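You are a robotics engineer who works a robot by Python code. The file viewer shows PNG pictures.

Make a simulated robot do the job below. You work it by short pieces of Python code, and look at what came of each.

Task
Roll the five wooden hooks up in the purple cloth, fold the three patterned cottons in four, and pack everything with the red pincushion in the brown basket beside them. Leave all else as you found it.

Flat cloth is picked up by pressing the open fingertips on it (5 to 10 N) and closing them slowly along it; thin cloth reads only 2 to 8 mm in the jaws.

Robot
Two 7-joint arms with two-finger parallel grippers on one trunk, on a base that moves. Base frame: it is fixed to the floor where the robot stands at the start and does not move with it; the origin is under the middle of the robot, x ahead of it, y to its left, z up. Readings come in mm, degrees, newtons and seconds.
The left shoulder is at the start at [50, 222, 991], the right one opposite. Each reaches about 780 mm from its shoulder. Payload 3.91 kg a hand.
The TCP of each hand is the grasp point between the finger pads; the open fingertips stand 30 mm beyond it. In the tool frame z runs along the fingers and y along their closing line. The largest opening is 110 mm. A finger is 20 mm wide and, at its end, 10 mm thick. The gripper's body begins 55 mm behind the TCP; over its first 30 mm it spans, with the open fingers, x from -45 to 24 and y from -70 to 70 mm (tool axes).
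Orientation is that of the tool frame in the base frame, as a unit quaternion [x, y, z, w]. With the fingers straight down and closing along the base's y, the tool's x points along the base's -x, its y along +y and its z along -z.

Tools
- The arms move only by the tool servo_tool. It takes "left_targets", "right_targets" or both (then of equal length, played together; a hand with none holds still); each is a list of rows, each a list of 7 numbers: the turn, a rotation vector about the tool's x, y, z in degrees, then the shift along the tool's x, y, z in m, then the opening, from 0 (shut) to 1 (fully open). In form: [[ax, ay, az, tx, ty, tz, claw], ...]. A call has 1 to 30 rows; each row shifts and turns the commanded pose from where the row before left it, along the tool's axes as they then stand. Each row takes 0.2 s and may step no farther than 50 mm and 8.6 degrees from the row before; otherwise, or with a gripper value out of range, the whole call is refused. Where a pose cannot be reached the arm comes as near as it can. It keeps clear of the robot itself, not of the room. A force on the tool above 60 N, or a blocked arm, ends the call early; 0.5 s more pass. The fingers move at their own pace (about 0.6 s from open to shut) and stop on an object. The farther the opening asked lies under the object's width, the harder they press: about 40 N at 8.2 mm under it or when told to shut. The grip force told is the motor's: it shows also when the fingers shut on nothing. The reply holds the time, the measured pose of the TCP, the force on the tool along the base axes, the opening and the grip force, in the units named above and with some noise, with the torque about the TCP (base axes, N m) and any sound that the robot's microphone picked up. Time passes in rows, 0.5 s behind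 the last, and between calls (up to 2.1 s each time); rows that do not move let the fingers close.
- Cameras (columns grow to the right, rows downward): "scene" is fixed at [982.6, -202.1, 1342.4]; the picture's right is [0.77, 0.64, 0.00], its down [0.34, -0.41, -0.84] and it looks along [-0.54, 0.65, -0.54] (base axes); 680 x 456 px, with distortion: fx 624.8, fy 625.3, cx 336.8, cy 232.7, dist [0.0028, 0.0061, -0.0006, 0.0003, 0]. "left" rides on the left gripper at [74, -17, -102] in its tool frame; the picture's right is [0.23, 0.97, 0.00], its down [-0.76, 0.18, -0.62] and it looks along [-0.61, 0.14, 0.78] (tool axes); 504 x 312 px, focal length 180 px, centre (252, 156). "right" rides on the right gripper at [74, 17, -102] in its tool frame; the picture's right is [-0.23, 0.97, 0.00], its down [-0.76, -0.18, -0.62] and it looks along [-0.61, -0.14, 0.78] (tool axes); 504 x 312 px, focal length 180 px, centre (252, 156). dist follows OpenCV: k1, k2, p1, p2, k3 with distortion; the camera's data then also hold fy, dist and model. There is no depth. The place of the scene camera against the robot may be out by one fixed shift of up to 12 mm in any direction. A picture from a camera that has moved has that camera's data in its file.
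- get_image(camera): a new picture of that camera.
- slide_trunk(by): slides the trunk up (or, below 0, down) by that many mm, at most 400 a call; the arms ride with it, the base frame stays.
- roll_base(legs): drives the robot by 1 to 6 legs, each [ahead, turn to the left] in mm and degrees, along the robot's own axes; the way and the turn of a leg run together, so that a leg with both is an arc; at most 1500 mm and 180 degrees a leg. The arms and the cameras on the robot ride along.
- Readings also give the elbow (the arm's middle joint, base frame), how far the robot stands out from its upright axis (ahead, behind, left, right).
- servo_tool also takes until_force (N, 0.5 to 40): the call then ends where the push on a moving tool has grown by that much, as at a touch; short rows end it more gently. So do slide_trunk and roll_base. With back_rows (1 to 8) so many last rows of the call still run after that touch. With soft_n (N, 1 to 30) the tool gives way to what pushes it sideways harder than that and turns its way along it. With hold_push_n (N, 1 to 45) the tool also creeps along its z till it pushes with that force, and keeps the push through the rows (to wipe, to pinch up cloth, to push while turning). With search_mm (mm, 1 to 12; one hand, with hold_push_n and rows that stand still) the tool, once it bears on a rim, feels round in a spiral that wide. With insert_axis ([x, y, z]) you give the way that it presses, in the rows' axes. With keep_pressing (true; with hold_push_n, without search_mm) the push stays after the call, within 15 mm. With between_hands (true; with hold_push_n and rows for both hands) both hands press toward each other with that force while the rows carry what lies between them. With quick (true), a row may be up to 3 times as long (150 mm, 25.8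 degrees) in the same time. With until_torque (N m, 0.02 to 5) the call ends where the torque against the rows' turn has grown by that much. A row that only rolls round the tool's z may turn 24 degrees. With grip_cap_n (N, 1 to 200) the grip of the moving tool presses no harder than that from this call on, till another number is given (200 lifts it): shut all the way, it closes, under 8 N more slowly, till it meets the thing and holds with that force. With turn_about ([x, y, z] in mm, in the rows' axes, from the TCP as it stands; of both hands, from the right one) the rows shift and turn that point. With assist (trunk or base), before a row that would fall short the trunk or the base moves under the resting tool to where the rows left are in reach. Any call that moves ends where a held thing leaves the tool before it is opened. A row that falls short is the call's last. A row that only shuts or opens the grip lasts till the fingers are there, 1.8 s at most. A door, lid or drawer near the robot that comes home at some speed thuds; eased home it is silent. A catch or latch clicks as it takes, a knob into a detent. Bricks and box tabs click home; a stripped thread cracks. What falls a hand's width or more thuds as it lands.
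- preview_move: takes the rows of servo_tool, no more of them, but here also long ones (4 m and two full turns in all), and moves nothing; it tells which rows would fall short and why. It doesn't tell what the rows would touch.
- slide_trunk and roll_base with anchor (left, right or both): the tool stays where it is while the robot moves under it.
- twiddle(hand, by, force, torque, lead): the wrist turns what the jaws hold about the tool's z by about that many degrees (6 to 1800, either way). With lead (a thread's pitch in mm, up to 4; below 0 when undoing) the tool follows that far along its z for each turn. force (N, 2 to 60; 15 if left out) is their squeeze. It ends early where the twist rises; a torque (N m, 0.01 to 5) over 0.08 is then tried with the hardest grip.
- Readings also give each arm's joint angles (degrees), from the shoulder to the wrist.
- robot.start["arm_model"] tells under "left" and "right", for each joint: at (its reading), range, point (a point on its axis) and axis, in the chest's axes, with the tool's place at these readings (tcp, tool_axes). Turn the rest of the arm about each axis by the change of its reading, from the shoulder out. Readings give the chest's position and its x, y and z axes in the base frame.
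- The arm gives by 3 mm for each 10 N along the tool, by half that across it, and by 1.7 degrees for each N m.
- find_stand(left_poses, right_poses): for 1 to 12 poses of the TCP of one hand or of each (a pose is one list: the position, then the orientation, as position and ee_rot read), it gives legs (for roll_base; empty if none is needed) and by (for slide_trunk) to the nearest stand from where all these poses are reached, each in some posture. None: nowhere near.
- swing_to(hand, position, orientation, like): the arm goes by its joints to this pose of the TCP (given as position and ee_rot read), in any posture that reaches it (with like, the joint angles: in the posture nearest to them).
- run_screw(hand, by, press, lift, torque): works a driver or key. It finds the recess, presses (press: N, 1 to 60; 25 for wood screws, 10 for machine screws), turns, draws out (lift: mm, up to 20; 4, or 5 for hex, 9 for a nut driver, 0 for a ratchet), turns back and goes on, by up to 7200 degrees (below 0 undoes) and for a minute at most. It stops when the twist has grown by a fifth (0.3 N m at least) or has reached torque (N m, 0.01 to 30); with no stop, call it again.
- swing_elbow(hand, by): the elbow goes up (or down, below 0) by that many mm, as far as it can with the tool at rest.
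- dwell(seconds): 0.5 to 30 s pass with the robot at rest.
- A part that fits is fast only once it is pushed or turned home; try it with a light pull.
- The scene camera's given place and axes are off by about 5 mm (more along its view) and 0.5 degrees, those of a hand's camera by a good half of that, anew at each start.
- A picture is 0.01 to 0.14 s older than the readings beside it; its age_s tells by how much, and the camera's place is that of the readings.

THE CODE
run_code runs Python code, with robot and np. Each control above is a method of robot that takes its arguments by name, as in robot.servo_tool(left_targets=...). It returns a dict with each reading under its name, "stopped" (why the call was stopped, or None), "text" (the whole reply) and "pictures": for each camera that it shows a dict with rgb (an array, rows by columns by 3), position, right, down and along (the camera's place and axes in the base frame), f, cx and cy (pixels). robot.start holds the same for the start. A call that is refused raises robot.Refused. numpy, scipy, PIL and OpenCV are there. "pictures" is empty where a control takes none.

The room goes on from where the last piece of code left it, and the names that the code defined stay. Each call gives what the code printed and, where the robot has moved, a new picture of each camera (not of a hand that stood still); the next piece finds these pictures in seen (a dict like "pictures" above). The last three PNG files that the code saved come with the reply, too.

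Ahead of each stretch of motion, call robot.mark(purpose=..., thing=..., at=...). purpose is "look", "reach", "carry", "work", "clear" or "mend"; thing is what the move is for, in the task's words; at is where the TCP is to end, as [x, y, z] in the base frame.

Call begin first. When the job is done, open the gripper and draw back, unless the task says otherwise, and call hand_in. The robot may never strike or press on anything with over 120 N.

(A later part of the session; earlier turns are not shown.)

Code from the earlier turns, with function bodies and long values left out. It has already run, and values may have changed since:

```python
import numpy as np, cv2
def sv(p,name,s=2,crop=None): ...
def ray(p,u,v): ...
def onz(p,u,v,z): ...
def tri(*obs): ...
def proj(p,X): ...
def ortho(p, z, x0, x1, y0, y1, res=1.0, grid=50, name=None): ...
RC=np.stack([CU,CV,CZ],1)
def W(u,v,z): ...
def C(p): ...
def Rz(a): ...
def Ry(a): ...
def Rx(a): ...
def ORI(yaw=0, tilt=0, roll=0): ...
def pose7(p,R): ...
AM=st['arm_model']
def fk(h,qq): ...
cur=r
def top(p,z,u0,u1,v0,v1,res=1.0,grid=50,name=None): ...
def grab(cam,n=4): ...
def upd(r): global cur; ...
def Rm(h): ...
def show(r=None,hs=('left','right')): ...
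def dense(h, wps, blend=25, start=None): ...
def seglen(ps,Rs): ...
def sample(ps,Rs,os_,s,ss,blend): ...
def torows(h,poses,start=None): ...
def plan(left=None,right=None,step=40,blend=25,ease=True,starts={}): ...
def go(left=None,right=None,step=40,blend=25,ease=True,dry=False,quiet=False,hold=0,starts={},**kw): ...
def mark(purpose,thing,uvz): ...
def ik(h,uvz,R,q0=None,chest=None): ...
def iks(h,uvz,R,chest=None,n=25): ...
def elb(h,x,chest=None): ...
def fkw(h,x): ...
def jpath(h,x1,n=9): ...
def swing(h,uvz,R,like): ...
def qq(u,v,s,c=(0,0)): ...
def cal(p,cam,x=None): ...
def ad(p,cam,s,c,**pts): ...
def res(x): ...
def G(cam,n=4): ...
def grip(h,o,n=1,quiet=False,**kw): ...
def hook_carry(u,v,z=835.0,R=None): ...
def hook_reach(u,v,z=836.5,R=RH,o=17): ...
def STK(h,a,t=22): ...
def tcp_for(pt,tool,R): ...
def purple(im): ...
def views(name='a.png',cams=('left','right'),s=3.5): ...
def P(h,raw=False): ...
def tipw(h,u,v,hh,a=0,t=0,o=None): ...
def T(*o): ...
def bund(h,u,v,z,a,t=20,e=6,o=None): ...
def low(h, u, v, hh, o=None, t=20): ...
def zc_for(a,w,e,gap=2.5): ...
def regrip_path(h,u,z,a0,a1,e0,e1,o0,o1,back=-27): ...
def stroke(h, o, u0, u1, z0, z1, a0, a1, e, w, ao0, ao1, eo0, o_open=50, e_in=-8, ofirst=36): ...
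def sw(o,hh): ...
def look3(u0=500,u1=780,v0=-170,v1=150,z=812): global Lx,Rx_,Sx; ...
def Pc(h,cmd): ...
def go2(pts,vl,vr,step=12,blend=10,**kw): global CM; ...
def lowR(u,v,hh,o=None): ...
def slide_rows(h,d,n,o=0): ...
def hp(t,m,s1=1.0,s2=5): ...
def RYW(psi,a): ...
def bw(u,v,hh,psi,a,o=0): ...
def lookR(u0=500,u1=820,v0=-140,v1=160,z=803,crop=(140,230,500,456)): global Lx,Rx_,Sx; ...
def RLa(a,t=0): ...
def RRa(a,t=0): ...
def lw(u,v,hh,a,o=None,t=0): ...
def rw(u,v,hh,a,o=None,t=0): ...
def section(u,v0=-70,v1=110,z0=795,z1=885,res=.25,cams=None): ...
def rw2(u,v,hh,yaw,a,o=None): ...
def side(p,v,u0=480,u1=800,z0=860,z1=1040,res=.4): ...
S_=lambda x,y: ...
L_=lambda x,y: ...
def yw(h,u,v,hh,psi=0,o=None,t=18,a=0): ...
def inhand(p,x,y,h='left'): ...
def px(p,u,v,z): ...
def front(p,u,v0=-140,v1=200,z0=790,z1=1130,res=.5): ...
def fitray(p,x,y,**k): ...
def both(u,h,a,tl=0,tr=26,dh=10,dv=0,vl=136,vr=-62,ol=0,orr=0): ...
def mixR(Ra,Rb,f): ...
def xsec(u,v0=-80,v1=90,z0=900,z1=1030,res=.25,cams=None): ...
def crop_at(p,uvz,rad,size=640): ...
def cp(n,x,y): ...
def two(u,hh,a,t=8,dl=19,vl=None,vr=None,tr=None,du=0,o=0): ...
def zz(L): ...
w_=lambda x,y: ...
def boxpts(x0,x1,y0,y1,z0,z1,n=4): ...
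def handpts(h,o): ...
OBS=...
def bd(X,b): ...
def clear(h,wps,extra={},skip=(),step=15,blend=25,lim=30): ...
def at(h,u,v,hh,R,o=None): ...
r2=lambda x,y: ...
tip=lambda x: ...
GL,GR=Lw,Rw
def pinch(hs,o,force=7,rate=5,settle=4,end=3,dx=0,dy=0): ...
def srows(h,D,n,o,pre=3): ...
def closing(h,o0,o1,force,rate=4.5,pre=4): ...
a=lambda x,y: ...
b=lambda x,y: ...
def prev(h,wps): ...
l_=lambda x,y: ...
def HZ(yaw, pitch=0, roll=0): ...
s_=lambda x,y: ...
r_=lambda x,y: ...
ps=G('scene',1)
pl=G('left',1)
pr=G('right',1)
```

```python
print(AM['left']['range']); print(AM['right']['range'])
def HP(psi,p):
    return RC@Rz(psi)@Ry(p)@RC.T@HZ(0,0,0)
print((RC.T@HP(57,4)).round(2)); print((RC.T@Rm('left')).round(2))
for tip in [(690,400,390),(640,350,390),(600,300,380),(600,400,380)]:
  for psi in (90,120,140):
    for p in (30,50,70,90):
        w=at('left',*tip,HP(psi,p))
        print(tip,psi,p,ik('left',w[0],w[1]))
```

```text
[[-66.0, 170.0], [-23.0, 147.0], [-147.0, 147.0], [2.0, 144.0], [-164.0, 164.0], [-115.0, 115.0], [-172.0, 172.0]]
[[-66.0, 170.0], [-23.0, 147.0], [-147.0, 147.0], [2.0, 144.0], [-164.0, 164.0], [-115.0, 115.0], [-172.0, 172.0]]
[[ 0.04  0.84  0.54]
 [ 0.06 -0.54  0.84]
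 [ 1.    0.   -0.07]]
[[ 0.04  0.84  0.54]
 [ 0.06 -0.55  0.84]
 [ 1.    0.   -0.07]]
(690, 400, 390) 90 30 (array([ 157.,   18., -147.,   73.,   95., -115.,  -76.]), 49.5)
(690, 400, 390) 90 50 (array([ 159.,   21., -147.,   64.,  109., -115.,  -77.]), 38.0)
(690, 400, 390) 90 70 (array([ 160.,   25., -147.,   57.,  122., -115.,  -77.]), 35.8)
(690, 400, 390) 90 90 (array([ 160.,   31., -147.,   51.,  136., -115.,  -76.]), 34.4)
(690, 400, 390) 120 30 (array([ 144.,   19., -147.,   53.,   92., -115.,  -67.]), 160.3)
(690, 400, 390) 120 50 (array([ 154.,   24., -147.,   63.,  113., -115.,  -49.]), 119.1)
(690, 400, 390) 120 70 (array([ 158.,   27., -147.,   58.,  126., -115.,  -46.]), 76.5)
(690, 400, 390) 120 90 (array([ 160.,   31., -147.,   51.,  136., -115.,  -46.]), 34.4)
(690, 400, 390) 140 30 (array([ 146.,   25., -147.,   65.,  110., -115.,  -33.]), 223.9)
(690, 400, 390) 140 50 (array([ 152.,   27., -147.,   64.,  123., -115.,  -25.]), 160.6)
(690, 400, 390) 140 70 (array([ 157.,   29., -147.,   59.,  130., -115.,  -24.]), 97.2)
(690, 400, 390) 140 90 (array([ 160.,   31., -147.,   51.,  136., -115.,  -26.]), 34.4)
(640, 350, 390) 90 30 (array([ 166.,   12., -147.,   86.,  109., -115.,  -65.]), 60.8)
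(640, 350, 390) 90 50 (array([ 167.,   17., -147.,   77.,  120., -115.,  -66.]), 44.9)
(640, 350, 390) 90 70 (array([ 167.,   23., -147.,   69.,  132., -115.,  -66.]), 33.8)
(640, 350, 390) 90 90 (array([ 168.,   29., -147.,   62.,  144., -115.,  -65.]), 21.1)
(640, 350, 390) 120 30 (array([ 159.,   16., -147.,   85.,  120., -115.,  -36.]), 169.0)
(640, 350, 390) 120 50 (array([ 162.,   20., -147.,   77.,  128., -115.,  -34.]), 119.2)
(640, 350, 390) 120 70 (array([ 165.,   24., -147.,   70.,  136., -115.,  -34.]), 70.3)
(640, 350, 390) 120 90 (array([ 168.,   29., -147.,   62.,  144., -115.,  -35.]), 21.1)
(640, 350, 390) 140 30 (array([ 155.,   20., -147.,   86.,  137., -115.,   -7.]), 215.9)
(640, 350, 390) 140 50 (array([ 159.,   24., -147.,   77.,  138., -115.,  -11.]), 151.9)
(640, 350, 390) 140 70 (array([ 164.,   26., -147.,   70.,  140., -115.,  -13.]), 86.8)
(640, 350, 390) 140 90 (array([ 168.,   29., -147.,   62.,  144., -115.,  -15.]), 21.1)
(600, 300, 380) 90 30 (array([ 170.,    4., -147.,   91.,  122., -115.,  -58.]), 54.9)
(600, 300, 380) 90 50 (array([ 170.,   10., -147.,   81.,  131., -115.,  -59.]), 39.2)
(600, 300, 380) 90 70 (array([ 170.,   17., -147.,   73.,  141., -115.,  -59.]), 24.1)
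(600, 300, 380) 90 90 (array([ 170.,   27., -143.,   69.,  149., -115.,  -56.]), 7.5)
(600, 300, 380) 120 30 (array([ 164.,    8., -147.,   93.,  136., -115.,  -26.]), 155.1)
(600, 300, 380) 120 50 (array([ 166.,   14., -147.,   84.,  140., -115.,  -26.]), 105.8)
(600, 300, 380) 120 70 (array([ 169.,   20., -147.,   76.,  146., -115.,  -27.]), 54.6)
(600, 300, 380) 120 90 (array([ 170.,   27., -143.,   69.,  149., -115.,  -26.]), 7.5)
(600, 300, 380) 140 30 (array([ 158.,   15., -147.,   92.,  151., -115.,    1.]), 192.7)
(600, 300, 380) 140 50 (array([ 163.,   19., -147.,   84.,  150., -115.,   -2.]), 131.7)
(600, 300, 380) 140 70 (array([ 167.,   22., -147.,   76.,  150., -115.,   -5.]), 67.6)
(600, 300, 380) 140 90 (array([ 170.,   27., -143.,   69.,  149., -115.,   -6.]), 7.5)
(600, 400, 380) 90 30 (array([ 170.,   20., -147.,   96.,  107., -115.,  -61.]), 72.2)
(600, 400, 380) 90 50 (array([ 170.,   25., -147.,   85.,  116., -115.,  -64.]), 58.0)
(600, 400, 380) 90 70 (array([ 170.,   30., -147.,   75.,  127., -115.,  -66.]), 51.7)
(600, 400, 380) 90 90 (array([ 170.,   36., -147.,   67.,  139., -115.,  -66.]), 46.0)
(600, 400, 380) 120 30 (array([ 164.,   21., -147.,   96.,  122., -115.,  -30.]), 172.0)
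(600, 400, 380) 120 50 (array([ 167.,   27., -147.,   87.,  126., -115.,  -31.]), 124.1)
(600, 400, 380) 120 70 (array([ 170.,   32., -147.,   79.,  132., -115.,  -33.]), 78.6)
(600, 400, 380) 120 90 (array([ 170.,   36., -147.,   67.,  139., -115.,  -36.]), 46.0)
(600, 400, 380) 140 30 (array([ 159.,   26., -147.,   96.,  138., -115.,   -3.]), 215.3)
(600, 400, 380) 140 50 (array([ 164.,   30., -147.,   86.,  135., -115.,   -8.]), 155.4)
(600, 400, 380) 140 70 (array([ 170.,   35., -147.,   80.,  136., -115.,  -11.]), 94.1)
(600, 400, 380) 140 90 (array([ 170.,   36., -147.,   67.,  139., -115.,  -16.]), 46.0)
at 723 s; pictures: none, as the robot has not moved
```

```python
def desc(w):
    R=RC.T@w[1]; tip=np.array(w[0])+R@np.array([0,0,30.])
    return (tip-np.array([0,0,801])).round(0).tolist(),'x',R[:,0].round(2).tolist(),'z',R[:,2].round(2).tolist()
for w in GL: print('L',desc(w))
for w in GR: print('R',desc(w))
print(OBS)
for tip in [(600,300,370),(580,280,380),(600,260,385),(620,280,380),(640,300,380),(560,260,380)]:
    for psi,p in ((140,90),(140,100),(140,110)):
        w=at('left',*tip,HP(psi,p)); print(tip,psi,p,ik('left',w[0],w[1]), ik('left',w[0],w[1],chest=(205,117,1043)))
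print(robot.start['text'][:1500])
```

```text
L ([625.0, 385.0, 392.0], 'x', [-0.25, 0.95, 0.18], 'z', [0.78, 0.31, -0.55])
L ([570.0, 395.0, 360.0], 'x', [-0.02, 1.0, 0.03], 'z', [0.59, 0.03, -0.81])
L ([525.0, 396.0, 300.0], 'x', [0.05, 0.98, -0.17], 'z', [0.27, -0.17, -0.95])
L ([498.0, 395.0, 265.0], 'x', [0.02, 0.97, -0.22], 'z', [0.07, -0.22, -0.97])
R ([595.0, 290.0, 192.0], 'x', [-0.0, -0.34, -0.94], 'z', [0.0, 0.94, -0.34])
R ([555.0, 210.0, 238.0], 'x', [0.02, -0.71, -0.71], 'z', [0.02, 0.71, -0.71])
R ([520.0, 168.0, 266.0], 'x', [0.03, -0.91, -0.41], 'z', [0.06, 0.41, -0.91])
R ([498.0, 157.0, 265.0], 'x', [0.02, -0.97, -0.26], 'z', [0.07, 0.26, -0.96])
{'table': (515, 1100, -900, 1500, 700, 801), 'basket': (588, 918, 478, 733, 800, 891), 'cabinet': (900, 1100, -400, 256, 1080, 1600), 'shelf': (833, 1100, 283, 1200, 1245, 1275), 'wall': (1035, 1200, -900, 1500, 700, 2000), 'cushion': (876, 956, 83, 163, 800, 852), 'tray': (722, 862, 140, 330, 800, 816)}
(600, 300, 370) 140 90 (array([ 170.,   29., -141.,   72.,  148., -115.,   -4.]), 1.3) (array([ 169.,   37., -137.,   85.,  143., -109.,    3.]), 0.0)
(600, 300, 370) 140 100 (array([ 170.,   39., -130.,   79.,  141., -111.,    4.]), 0.0) (array([ 170.,   46., -130.,   91.,  138., -104.,    9.]), 0.0)
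(600, 300, 370) 140 110 (array([ 170.,   48., -122.,   86.,  135., -105.,   10.]), 0.0) (array([ 170.,   54., -123.,   98.,  133., -100.,   14.]), 0.0)
(580, 280, 380) 140 90 (array([ 170.,   29., -136.,   74.,  149., -115.,    2.]), 9.3) (array([ 170.,   35., -135.,   86.,  146., -110.,    7.]), 0.0)
(580, 280, 380) 140 100 (array([ 170.,   38., -126.,   79.,  143., -112.,    9.]), 0.0) (array([ 170.,   44., -126.,   92.,  140., -105.,   13.]), 0.0)
(580, 280, 380) 140 110 (array([ 170.,   46., -118.,   87.,  137., -106.,   14.]), 0.0) (array([ 170.,   52., -120.,   99.,  135., -100.,   18.]), 0.0)
(600, 260, 385) 140 90 (array([ 169.,   20., -144.,   65.,  155., -115.,   -5.]), 0.0) (array([ 166.,   31., -134.,   80.,  147., -109.,    6.]), 0.0)
(600, 260, 385) 140 100 (array([ 168.,   32., -128.,   74.,  144., -110.,    6.]), 0.0) (array([ 170.,   37., -132.,   87.,  144., -102.,    9.]), 0.0)
(600, 260, 385) 140 110 (array([ 170.,   40., -123.,   82.,  140., -103.,   11.]), 0.0) (array([ 170.,   46., -125.,   95.,  137.,  -96.,   15.]), 0.0)
(620, 280, 380) 140 90 (array([ 167.,   21., -146.,   63.,  152., -115.,   -9.]), 0.0) (array([ 163.,   33., -133.,   78.,  142., -111.,    3.]), 0.0)
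(620, 280, 380) 140 100 (array([ 165.,   34., -127.,   72.,  141., -111.,    3.]), 0.0) (array([ 167.,   40., -131.,   85.,  140., -103.,    6.]), 0.0)
(620, 280, 380) 140 110 (array([ 169.,   41., -126.,   80.,  138., -102.,    6.]), 0.0) (array([ 170.,   48., -128.,   93.,  136.,  -96.,   10.]), 0.0)
(640, 300, 380) 140 90 (array([ 165.,   23., -147.,   60.,  149., -115.,  -12.]), 5.0) (array([ 160.,   35., -131.,   73.,  138., -113.,   -0.]), 0.0)
(640, 300, 380) 140 100 (array([ 162.,   36., -126.,   67.,  137., -113.,   -1.]), 0.0) (array([ 164.,   41., -130.,   81.,  137., -105.,    3.]), 0.0)
(640, 300, 380) 140 110 (array([ 166.,   43., -125.,   76.,  135., -104.,    3.]), 0.0) (array([ 168.,   49., -129.,   89.,  134.,  -97.,    6.]), 0.0)
(560, 260, 380) 140 90 (array([ 170.,   29., -131.,   77.,  150., -115.,    8.]), 8.9) (array([ 170.,   35., -131.,   89.,  148., -109.,   12.]), 0.0)
(560, 260, 380) 140 100 (array([ 170.,   37., -122.,   82.,  145., -111.,   14.]), 0.0) (array([ 170.,   43., -123.,   95.,  143., -104.,   18.]), 0.0)
(560, 260, 380) 140 110 (array([ 170.,   45., -115.,   90.,  139., -106.,   19.]), 0.0) (array([ 170.,   51., -117.,  102.,  137.,  -99.,   23.]), 0.0)
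clock: 0.0
left_position: [275.2, 389.9, 1052.4]
left_ee_rot: [-0.001, 1.0, -0.001, 0.002]
left_contact_force: [0.0, 0.0, 0.0]
left_ft_torque: [0.0, 0.0, 0.0]
left_grip_width: 110.0
left_grasp_force: 0.1
left_joint angles: [21.2, 131.7, 0.5, 108.0, 135.5, -98.8, 13.9]
left_elbow: [-3.0, 444.0, 1183.0]
right_position: [398.7, 59.1, 1038.4]
right_ee_rot: [0.0, 1.0, 0.0, 0.0]
right_contact_force: [0.0, 0.0, 0.0]
right_ft_torque: [0.0, 0.0, 0.0]
right_grip_width: 110.0
right_grasp_force: 0.0
right_joint angles: [128.3, -0.3, -96.2, 68.4, -52.0, 98.4, -110.5]
right_elbow: [285.0, -201.0, 1174.0]
trunk travel left (down, up): [-233.0, 249.0]
robot x, y, heading: [-3.5, 1.9, -0.1]
stands out: [440.0, 290.0, 510.0, 290.0]
chest position: [0.0, 0.0, 991.2]
chest axes: [[1.0, 0.0, 0.0], [0.0, 1.0, 0.0], [0.0, 0.0, 1.0]]
at 723 s; pictures: none, as the robot has not moved
```

```python
for tip in [(600,360,380),(580,350,380),(620,360,385),(570,340,380)]:
    for psi,p in ((135,100),(135,105),(135,110)):
        w=at('left',*tip,HP(psi,p)); print(tip,psi,p,ik('left',w[0],w[1]))
wl=[at('left',665,385,388,HP(62,40),0),at('left',635,365,385,HP(80,78),0),at('left',610,355,382,HP(110,98),0),at('left',600,350,380,HP(135,102),0)]
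for w in wl: print(ik('left',w[0],w[1]))
go(left=wl,step=30,dry=True)
```

```text
(600, 360, 380) 135 100 (array([ 170.,   45., -129.,   75.,  136., -115.,   -6.]), 15.2)
(600, 360, 380) 135 105 (array([ 170.,   49., -124.,   78.,  134., -115.,   -4.]), 5.2)
(600, 360, 380) 135 110 (array([ 170.,   53., -120.,   80.,  132., -114.,   -2.]), 0.0)
(580, 350, 380) 135 100 (array([ 170.,   47., -125.,   80.,  136., -115.,   -0.]), 21.1)
(580, 350, 380) 135 105 (array([ 170.,   51., -120.,   82.,  134., -115.,    2.]), 10.4)
(580, 350, 380) 135 110 (array([ 170.,   55., -116.,   84.,  133., -115.,    4.]), 0.0)
(620, 360, 385) 135 100 (array([ 170.,   40., -135.,   69.,  138., -115.,  -13.]), 5.3)
(620, 360, 385) 135 105 (array([ 169.,   46., -128.,   72.,  134., -115.,   -9.]), 0.0)
(620, 360, 385) 135 110 (array([ 170.,   50., -125.,   75.,  133., -112.,   -6.]), 0.0)
(570, 340, 380) 135 100 (array([ 170.,   47., -122.,   83.,  137., -115.,    3.]), 20.7)
(570, 340, 380) 135 105 (array([ 170.,   51., -118.,   84.,  135., -115.,    5.]), 9.7)
(570, 340, 380) 135 110 (array([ 170.,   55., -114.,   86.,  134., -115.,    7.]), 0.0)
(array([ 167.,   30., -135.,   88.,   98., -115.,  -86.]), 0.0)
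(array([ 170.,   28., -147.,   68.,  134., -115.,  -76.]), 20.6)
(array([ 170.,   39., -139.,   69.,  143., -115.,  -38.]), 14.0)
(array([ 170.,   46., -127.,   76.,  136., -115.,   -4.]), 6.3)
27 rows: left hand would fall short: row 13, 14, 17, 18, 19, 21 (row 13: joint 1, 3, 6 at its end (1 is at the shoulder); short by 3.0 mm and 3.0 degrees; another posture of the arm reaches the last pose; with assist the robot looks for a place from which the rows are in reach)
at 723 s; pictures: scene
```

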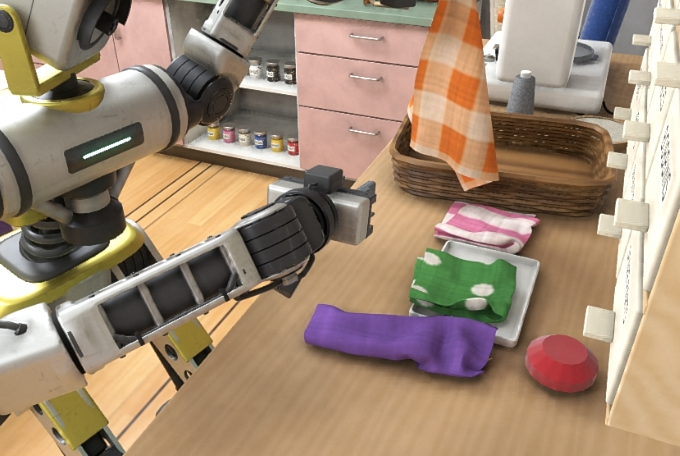

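```python
wl=[at('left',668,385,388,HP(52,38),0),at('left',640,360,384,HP(58,78),0),at('left',622,350,382,HP(92,102),0),at('left',612,345,382,HP(135,105),0)]
r=go(left=wl,step=34,dry=True)
if 'short' not in r['text']:
    mark('work','orange checked cotton: turn its free corner toward the right hand',wl[-1][0])
    go(left=wl,step=34)
    upd(robot.dwell(seconds=3))
    ps=G('scene',2); pl=G('left',1); pr=G('right',2)
    sv(ps,'s.png',2); sv(pr,'r.png',2.5)
```

```text
27 rows: left hand would fall short: row 14, 15, 17 (row 14: joint 1, 3, 6 at its end (1 is at the shoulder); short by 3.0 mm and 6.0 degrees; another posture of the arm reaches the last pose; with assist the robot looks for a place from which the rows are in reach)
at 723 s; pictures: scene
```

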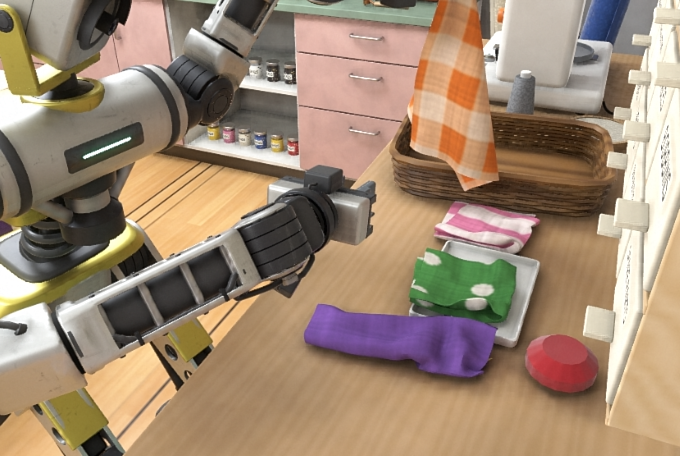

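```python
def tilt(R,a): return RC@Ry(a)@RC.T@R
wl=[at('left',668,385,388,tilt(HP(55,38),-5),0),at('left',640,360,384,tilt(HP(62,78),-14),0),at('left',622,350,382,tilt(HP(95,98),-13),0),at('left',612,345,382,tilt(HP(135,103),-4),0)]
for w in wl: print(ik('left',w[0],w[1]))
r=go(left=wl,step=34,dry=True)
if 'short' not in r['text']:
    mark('work','orange checked cotton: turn its free corner toward the right hand',wl[-1][0])
    go(left=wl,step=34)
    upd(robot.dwell(seconds=3))
    ps=G('scene',2); pl=G('left',1); pr=G('right',2)
    sv(ps,'s.png',2); sv(pr,'r.png',2.5)
```

```text
(array([ 166.,   37., -126.,   97.,   88., -115.,  -85.]), 0.0)
(array([ 167.,   40., -124.,   79.,  117., -115.,  -80.]), 0.0)
(array([ 166.,   47., -120.,   76.,  129., -115.,  -45.]), 0.0)
(array([ 170.,   47., -125.,   77.,  133., -113.,   -4.]), 0.0)
25 rows: every row is in reach
left uvz [ 604.9  350.1 1211. ] z [ 0.23 -0.16 -0.96] y [0.71 0.71 0.05] F [-0.3 -1.6 -0.2] w 1.7 g 39.8 q [166, 49, -118, 78, 130, -115, -2] el [ 404.  518. 1194.]
  > left joints allow a turn about the tool's z of: [170.0, -170.0]
  > stops so far: 2, the hardest at 92 N
t 728.6 chest [205. 117. 993.]
at 732 s; pictures: scene, left, s.png, r.png
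```

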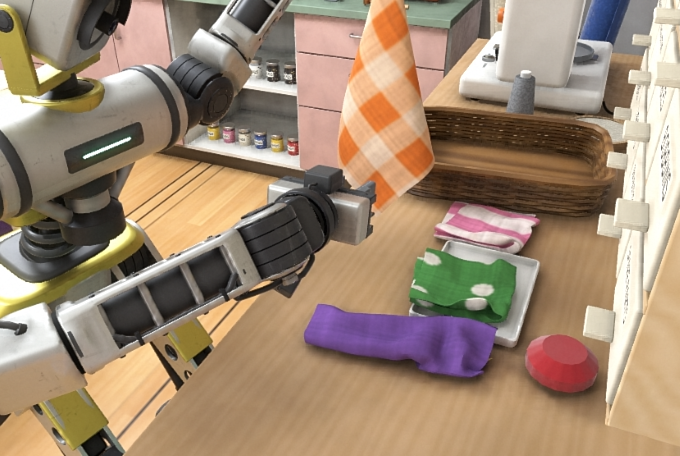

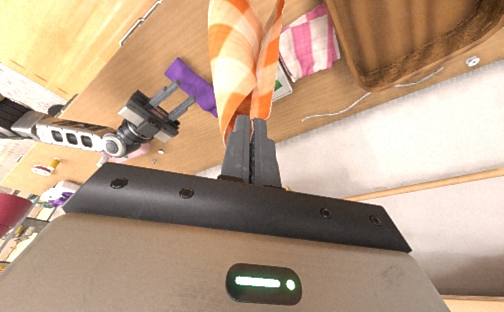

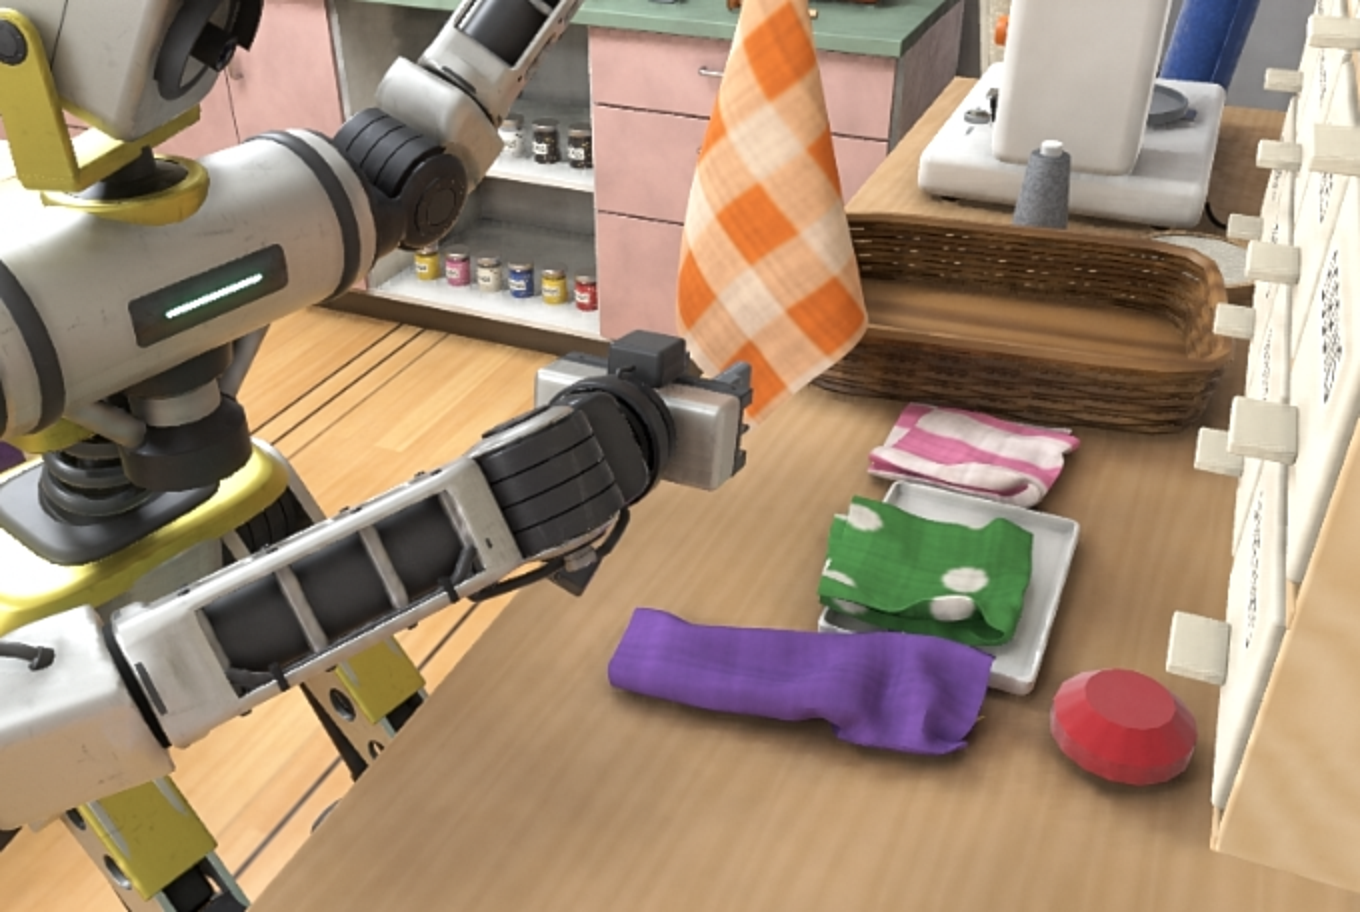

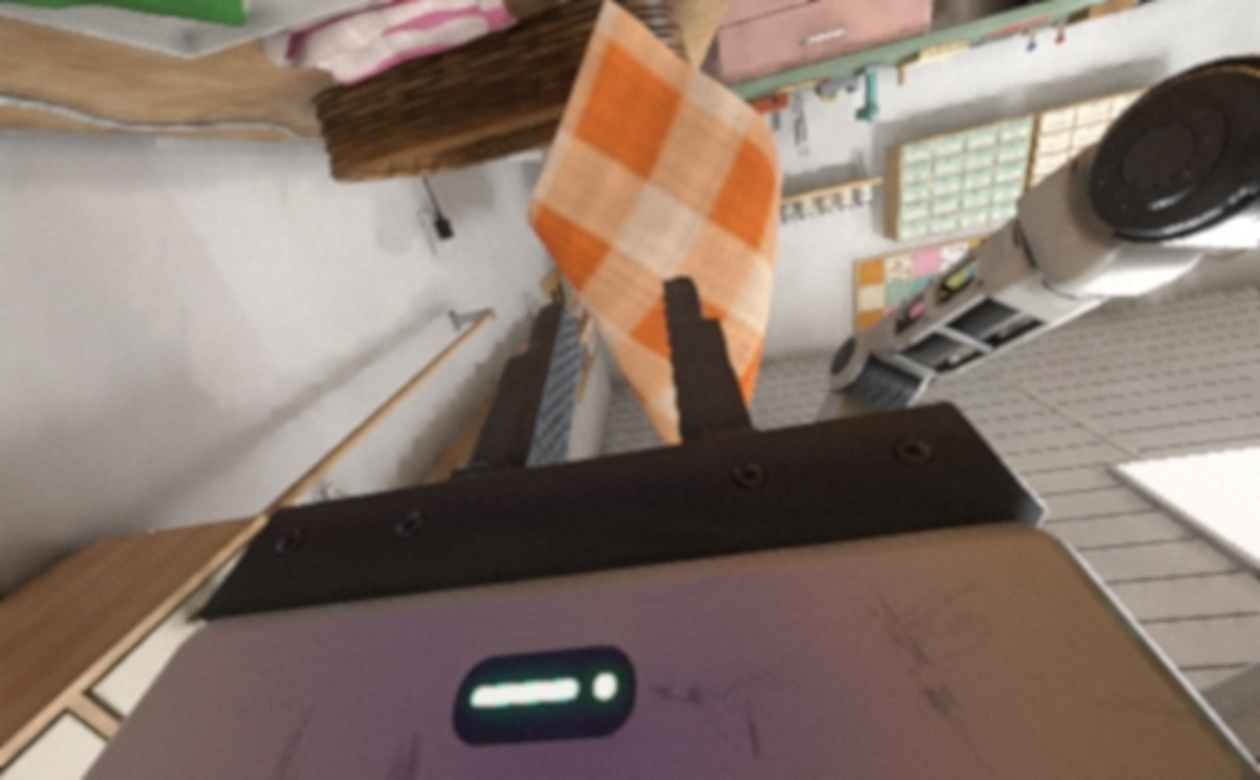

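```python
pl=G('left',3)
sv(pl,'l.png',5,(150,0,360,190))
sv(ps,'s.png',4,(310,0,470,230))
```

```text
at 732 s; pictures: l.png, s.png
```

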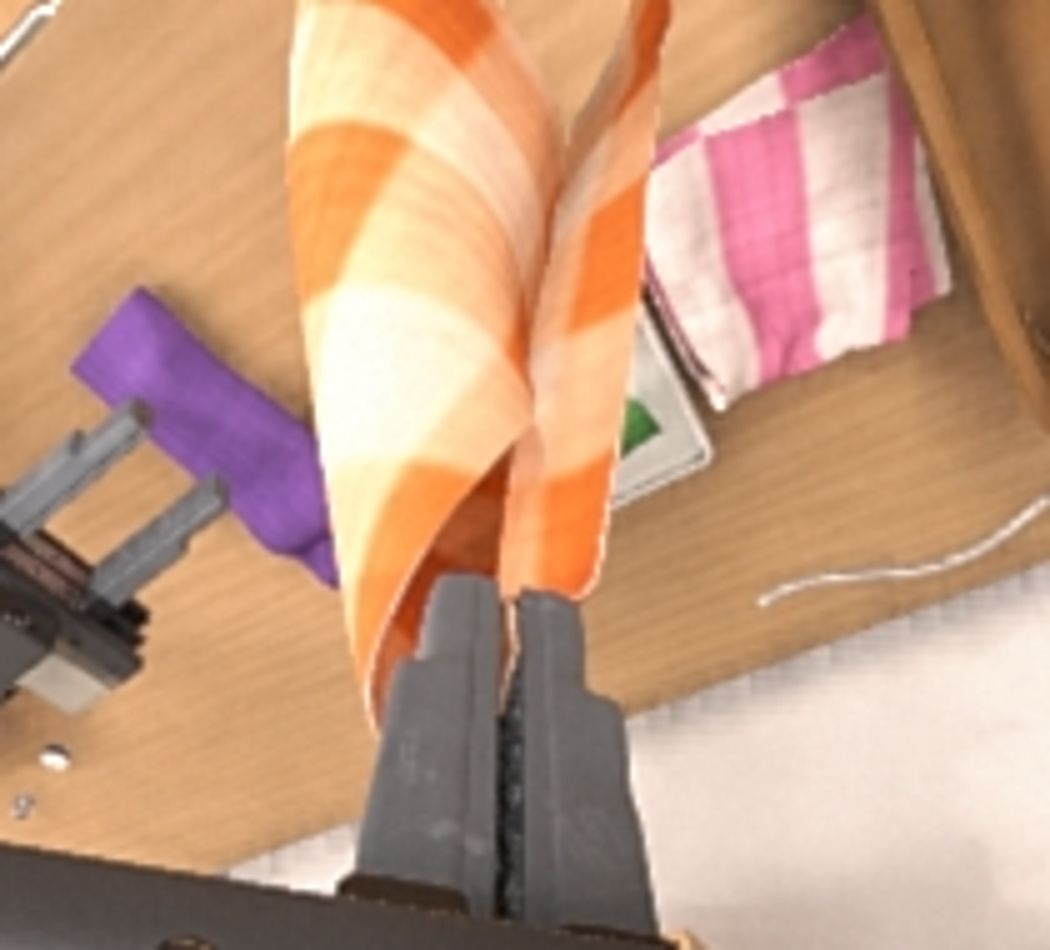

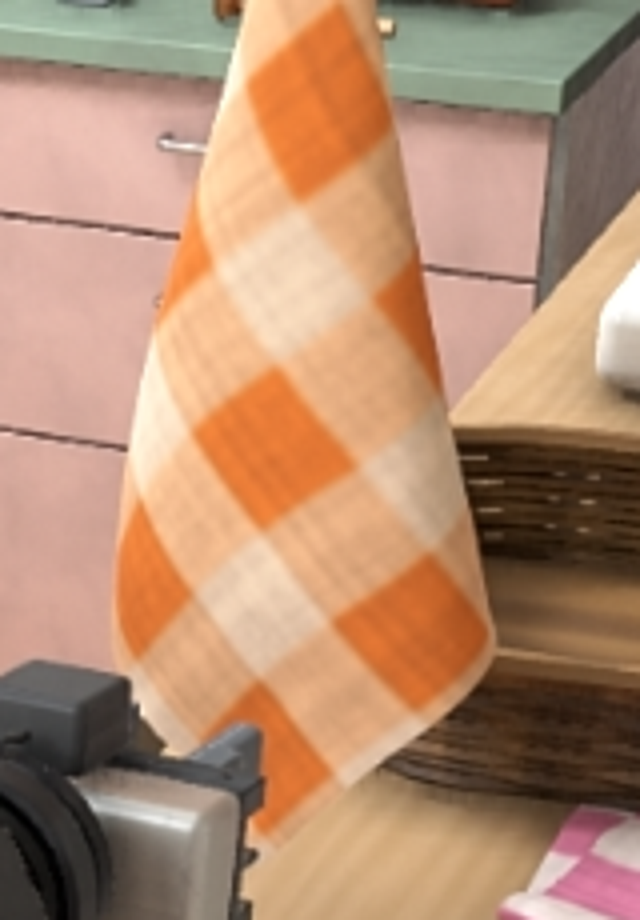

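```python
def LI(t,a=0,psi=0):
    # left hand, camera inward/on top, leaning outward by t
    return RC@Rz(psi)@RC.T@tilt(HP(-90,90-t),a)
q=cur['left_joint angles']
R0=Rm('left')
seq=[at('left',612,345,382,R0@Rz(-65)),at('left',612,350,382,R0@Rz(-130)),at('left',600,360,382,LI(8,-14)),at('left',560,385,350,LI(30,-8)),at('left',520,392,300,LI(45,-4)),at('left',498,395,265,LI(50,-4)),at('left',492,395,205,LI(50,-4)),at('left',555,395,195,LI(50,-4)),at('left',640,395,145,LI(48,-4)),at('left',724,395,100,LI(45,-6)),at('left',664,395,98,LI(45,-8)),at('left',617,395,71,LI(45,-12)),at('left',583,395,37,LI(42,-18)),at('left',572,395,13,LI(40,-22))]
for w in seq:
    q,e=ik('left',w[0],w[1],q0=q); print(desc(w),q,e)
clear('left',[(w[0],w[1],0) for w in seq],lim=40)
prev('left',seq)
```

```text
([612.0, 345.0, 382.0], 'x', [-0.92, -0.35, -0.16], 'z', [0.23, -0.16, -0.96]) [ 170.   47. -125.   77.  133. -113.   60.] 0.0
([612.0, 350.0, 382.0], 'x', [-0.11, -0.98, 0.14], 'z', [0.23, -0.16, -0.96]) [ 170.   47. -125.   77.  132. -113.  125.] 0.0
([600.0, 360.0, 382.0], 'x', [-0.03, -0.99, 0.14], 'z', [0.24, -0.14, -0.96]) [ 170.   50. -121.   80.  130. -115.  131.] 4.3
([560.0, 385.0, 350.0], 'x', [-0.07, -0.87, 0.5], 'z', [0.12, -0.5, -0.86]) [ 170.   70. -115.   87.  140. -115.  139.] 0.4
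([520.0, 392.0, 300.0], 'x', [-0.05, -0.71, 0.71], 'z', [0.05, -0.71, -0.71]) [ 170.   90. -111.  101.  145. -112.  147.] 0.0
([498.0, 395.0, 265.0], 'x', [-0.05, -0.64, 0.76], 'z', [0.04, -0.77, -0.64]) [ 170.  101. -108.  109.  146. -111.  149.] 0.0
([492.0, 395.0, 205.0], 'x', [-0.05, -0.64, 0.76], 'z', [0.04, -0.77, -0.64]) [ 168.  113. -109.  118.  141. -113.  147.] 0.0
([555.0, 395.0, 195.0], 'x', [-0.05, -0.64, 0.76], 'z', [0.04, -0.77, -0.64]) [ 165.  106. -119.  109.  135. -106.  135.] 0.0
([640.0, 395.0, 145.0], 'x', [-0.05, -0.67, 0.74], 'z', [0.05, -0.74, -0.67]) [ 156.   95. -133.   97.  133.  -92.  115.] 0.0
([724.0, 395.0, 100.0], 'x', [-0.07, -0.71, 0.7], 'z', [0.07, -0.71, -0.7]) [ 138.   78. -136.   81.  142.  -79.   96.] 0.0
([664.0, 395.0, 98.0], 'x', [-0.1, -0.71, 0.7], 'z', [0.1, -0.71, -0.7]) [ 142.   94. -128.   98.  129.  -83.  107.] 0.0
([617.0, 395.0, 71.0], 'x', [-0.15, -0.71, 0.69], 'z', [0.15, -0.71, -0.69]) [ 140.  108. -122.  111.  121.  -85.  108.] 0.0
([583.0, 395.0, 37.0], 'x', [-0.21, -0.74, 0.64], 'z', [0.23, -0.67, -0.71]) [ 137.  121. -118.  122.  113.  -84.  105.] 0.0
([572.0, 395.0, 13.0], 'x', [-0.24, -0.77, 0.6], 'z', [0.29, -0.64, -0.71]) [ 135.  127. -119.  127.  107.  -81.  101.] 0.0
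{('body', 'table'): (30, 101, 102), ('body', 'basket'): (-11, 101, 102), ('motor', 'basket'): (-6, 101, 102), ('wrist', 'basket'): (28, 101, 102), ('fing', 'table'): (2, 101, 102), ('fing', 'basket'): (21, 98, 102)}
left left hand would fall short: row 3, 4 (row 3: joint 1, 6 at its end (1 is at the shoulder); short by 6.0 mm and 1.0 degrees; another posture of the arm reaches the last pose; with assist the robot looks for a place from which the rows are in reach)
at 732 s; pictures: scene
```

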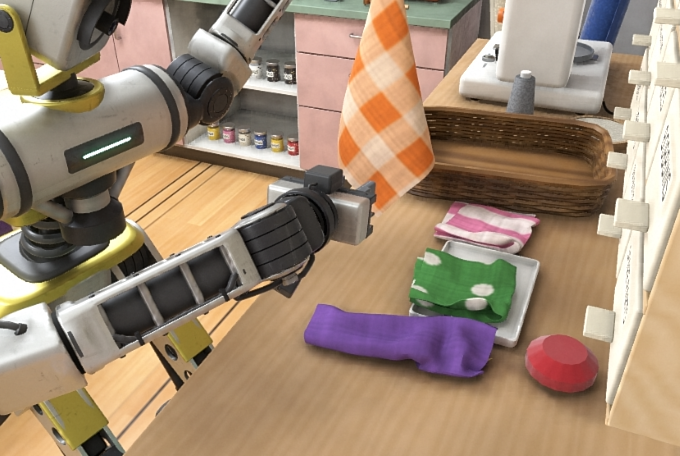

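```python
wl=[at('left',612,345,382,R0@Rz(-60),0),at('left',612,348,384,R0@Rz(-120),0)]
r=go(left=wl,step=36,dry=True)
if 'short' not in r['text']:
    mark('work','orange checked cotton: turn its free corner toward the right hand',wl[-1][0])
    go(left=wl,step=36)
    upd(robot.dwell(seconds=3))
    ps=G('scene',2); pl=G('left',1); pr=G('right',2)
    sv(ps,'s.png',2); sv(pr,'r.png',2.5); sv(pl,'l.png',4,(130,0,380,190))
```

```text
20 rows: every row is in reach
left uvz [ 605.8  352.5 1214.5] z [ 0.23 -0.16 -0.96] y [-0.93  0.24 -0.26] F [ 0.8 -0.9 -0.2] w 1.7 g 40.4 q [168, 48, -121, 76, 131, -114, 116] el [ 399.  515. 1199.]
  > left joints allow a turn about the tool's z of: [290.0, -50.0]
  > stops so far: 2, the hardest at 92 N
t 736.8 chest [205. 117. 992.]
at 740 s; pictures: scene, left, s.png, r.png, l.png
```

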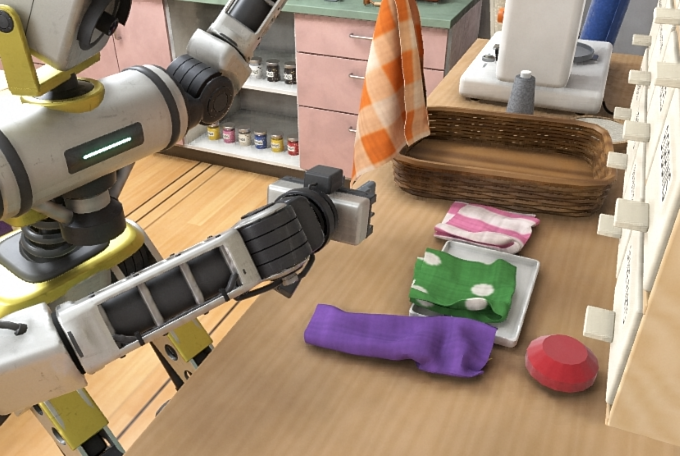

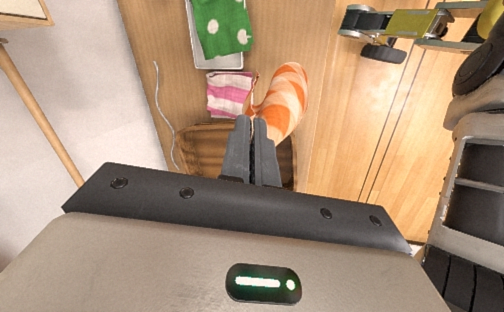

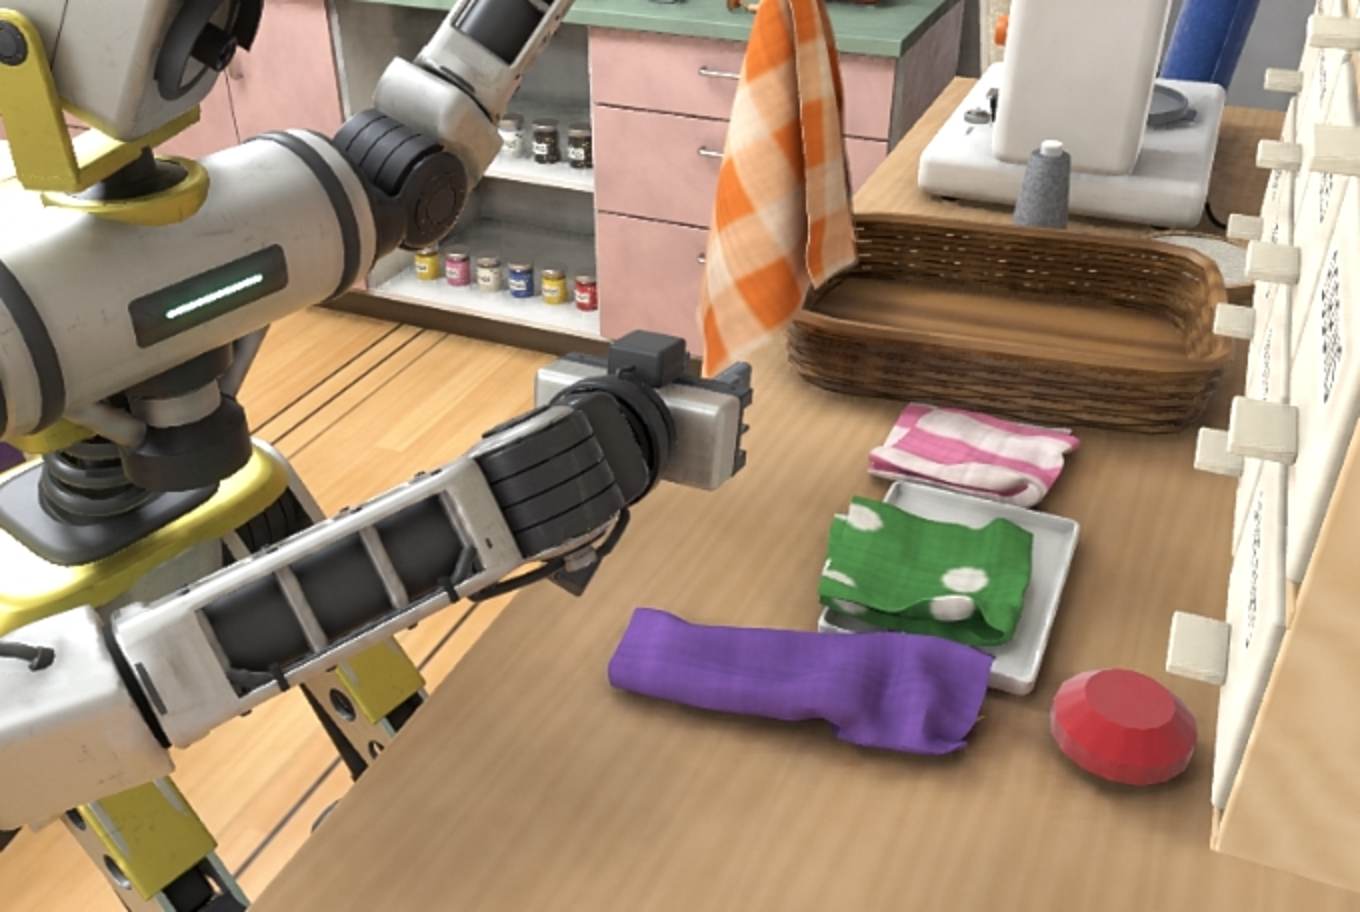

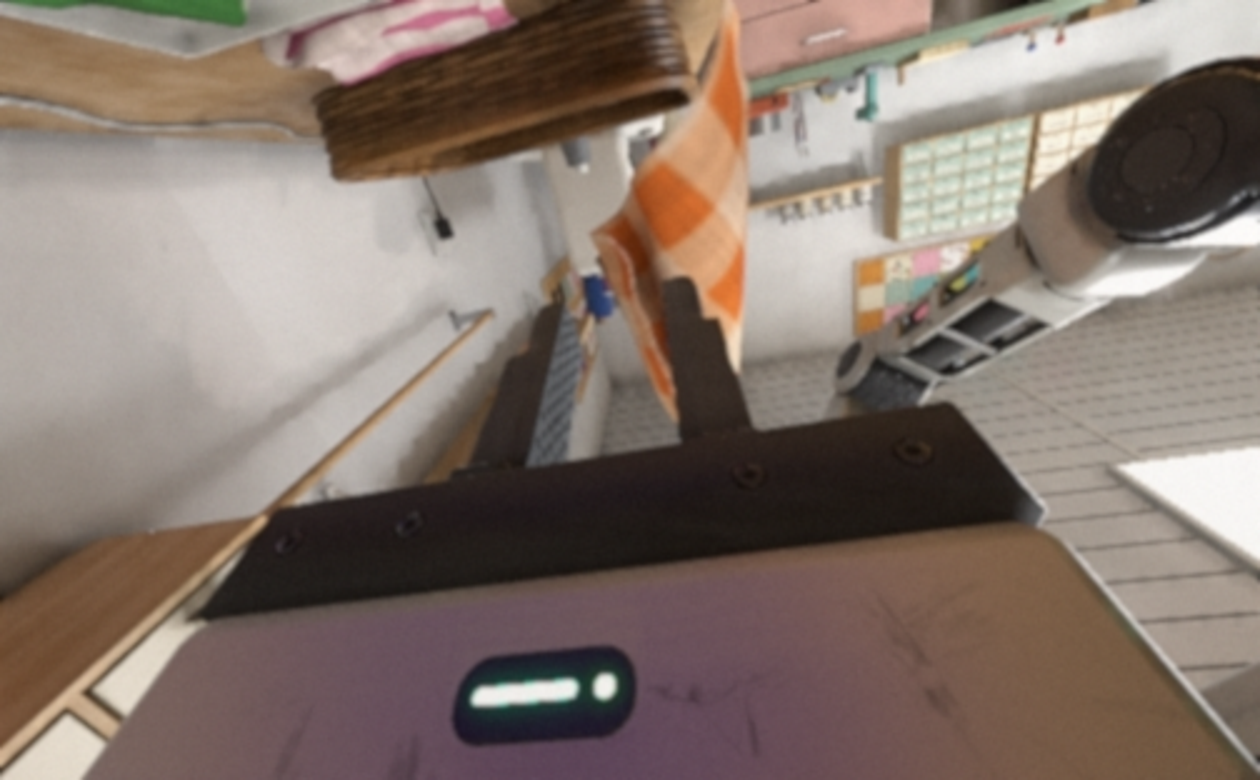

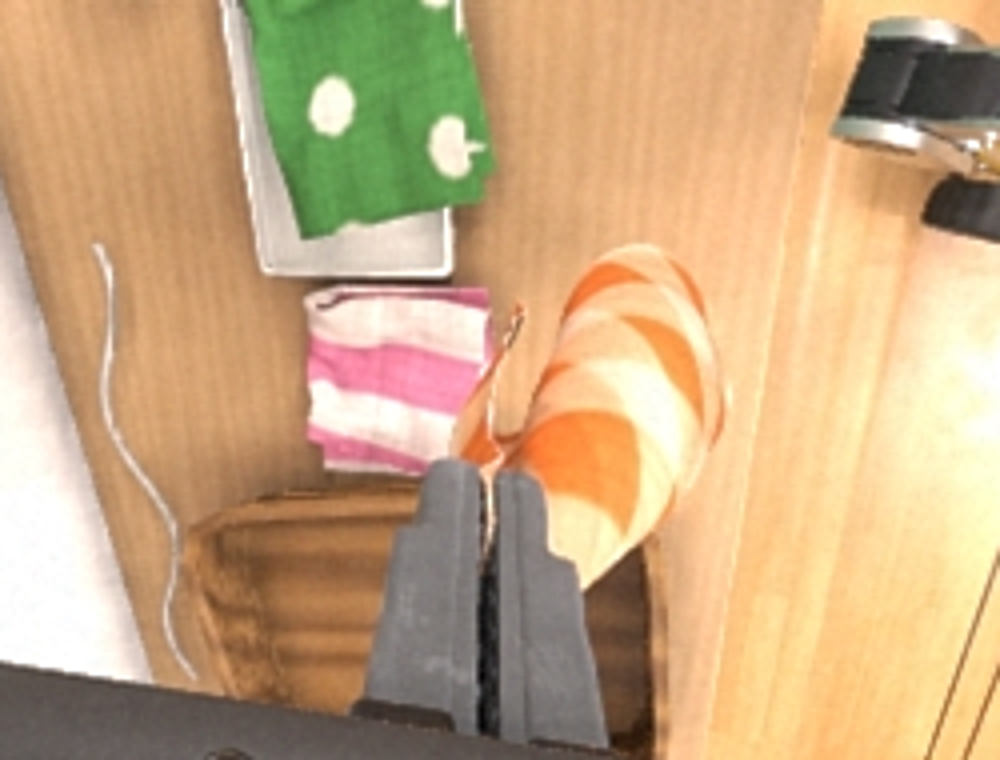

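```python
ps=G('scene',3); pl=G('left',3); pr=G('right',3)
sv(ps,'s.png',6,(340,40,450,200)); sv(pr,'r.png',8,(215,20,325,140)); sv(pl,'l.png',9,(225,50,325,140))
print(T((ps,407.3,143),(pl,259.6,75.4)))
print(T((ps,428.5,130),(pr,236.5,94)))
```

```text
(array([650. , 328.5, 960.1]), [1.1, 1.1])
(array([669.2, 376.4, 964.2]), [1.0, 1.0])
at 742 s; pictures: s.png, r.png, l.png
```

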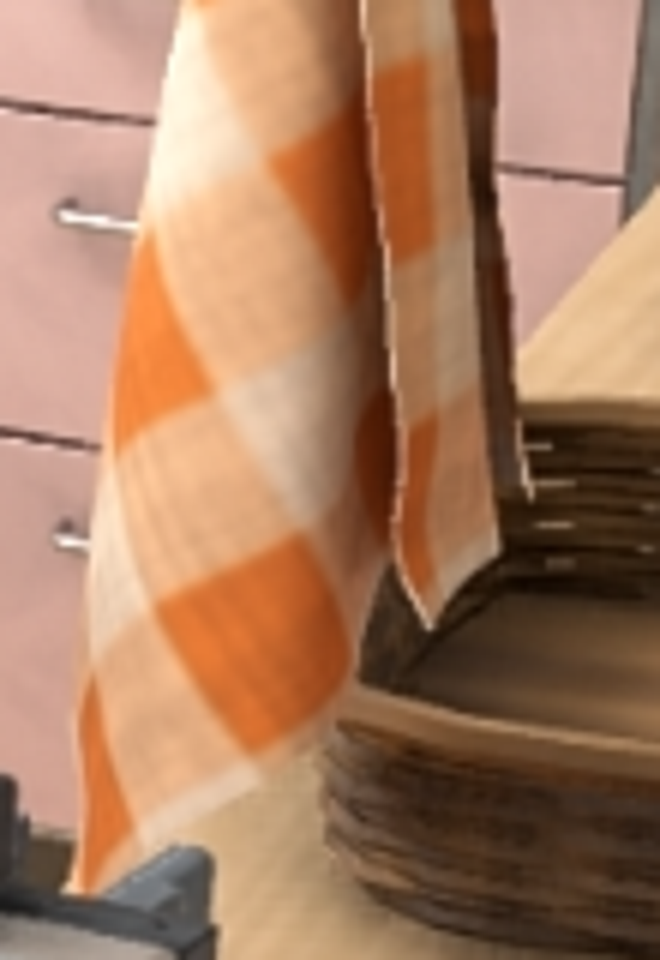

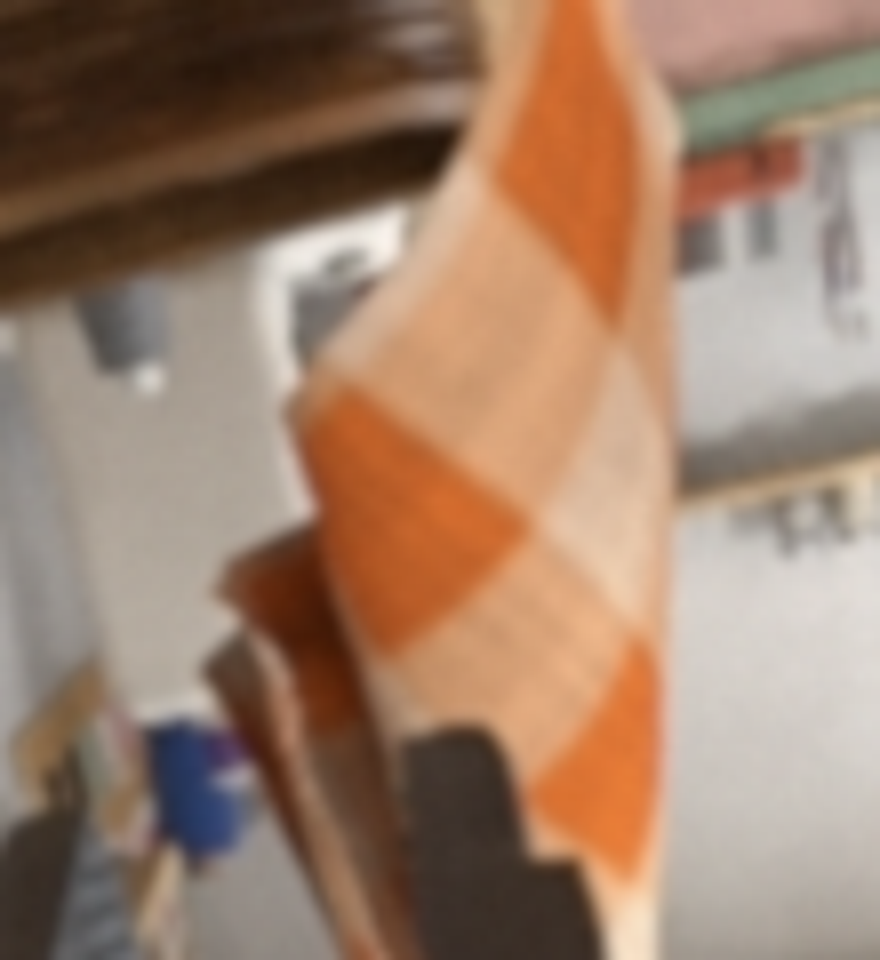

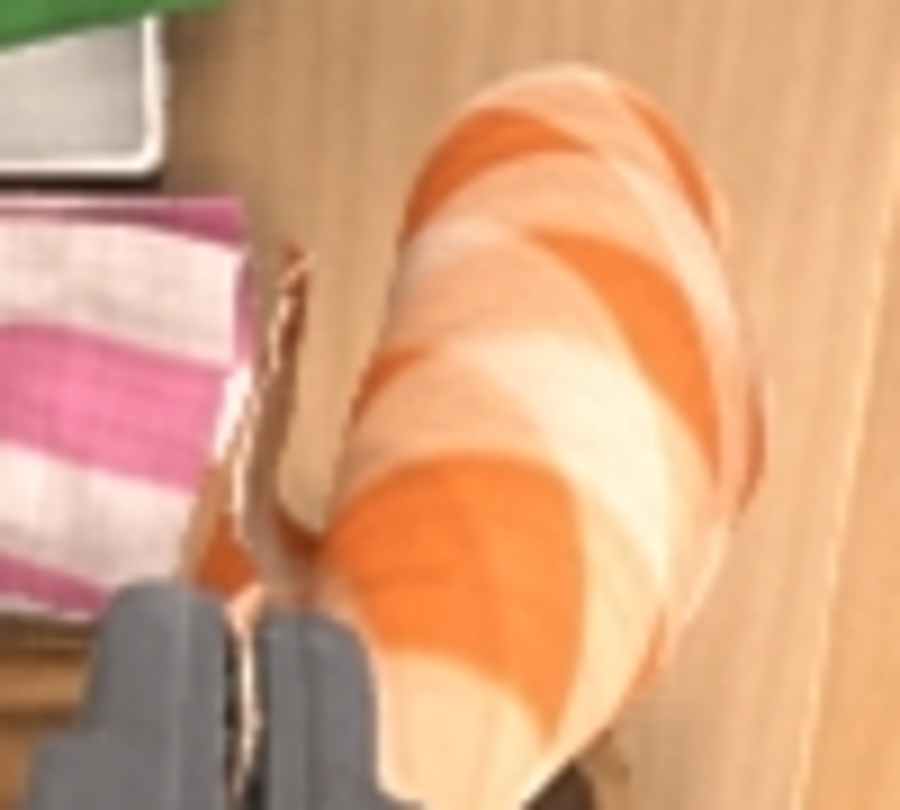

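```python
wr=[yw('right',645,240,170,psi=-3,t=84,o=26),yw('right',648,292,171,psi=-5,t=88,o=26)]
r=go(right=wr,step=30,dry=True)
if 'short' not in r['text']:
    mark('reach','free corner of the orange checked cotton',wr[-1][0])
    go(right=wr,step=30)
    upd(robot.dwell(seconds=2))
    ps=G('scene',1); pl=G('left',1); pr=G('right',1)
    sv(ps,'s.png',6,(340,40,470,200)); sv(pr,'r.png',5,(160,10,340,180)); sv(pl,'l.png',7,(205,20,335,140))
```

```text
6 rows: every row is in reach
right uvz [645.  262.5 973.7] z [ 0.09  1.   -0.03] y [-1.    0.09  0.  ] F [-1.9 -0.8  0.1] w 27.4 g 0.1 q [79, 5, -78, 85, 138, -22, -59] el [ 493. -178.  938.]
  > right joints allow a turn about the tool's z of: [250.0, -130.0]
  > stops so far: 2, the hardest at 92 N
t 744.0 chest [205. 117. 992.]
at 746 s; pictures: scene, right, s.png, r.png, l.png
```

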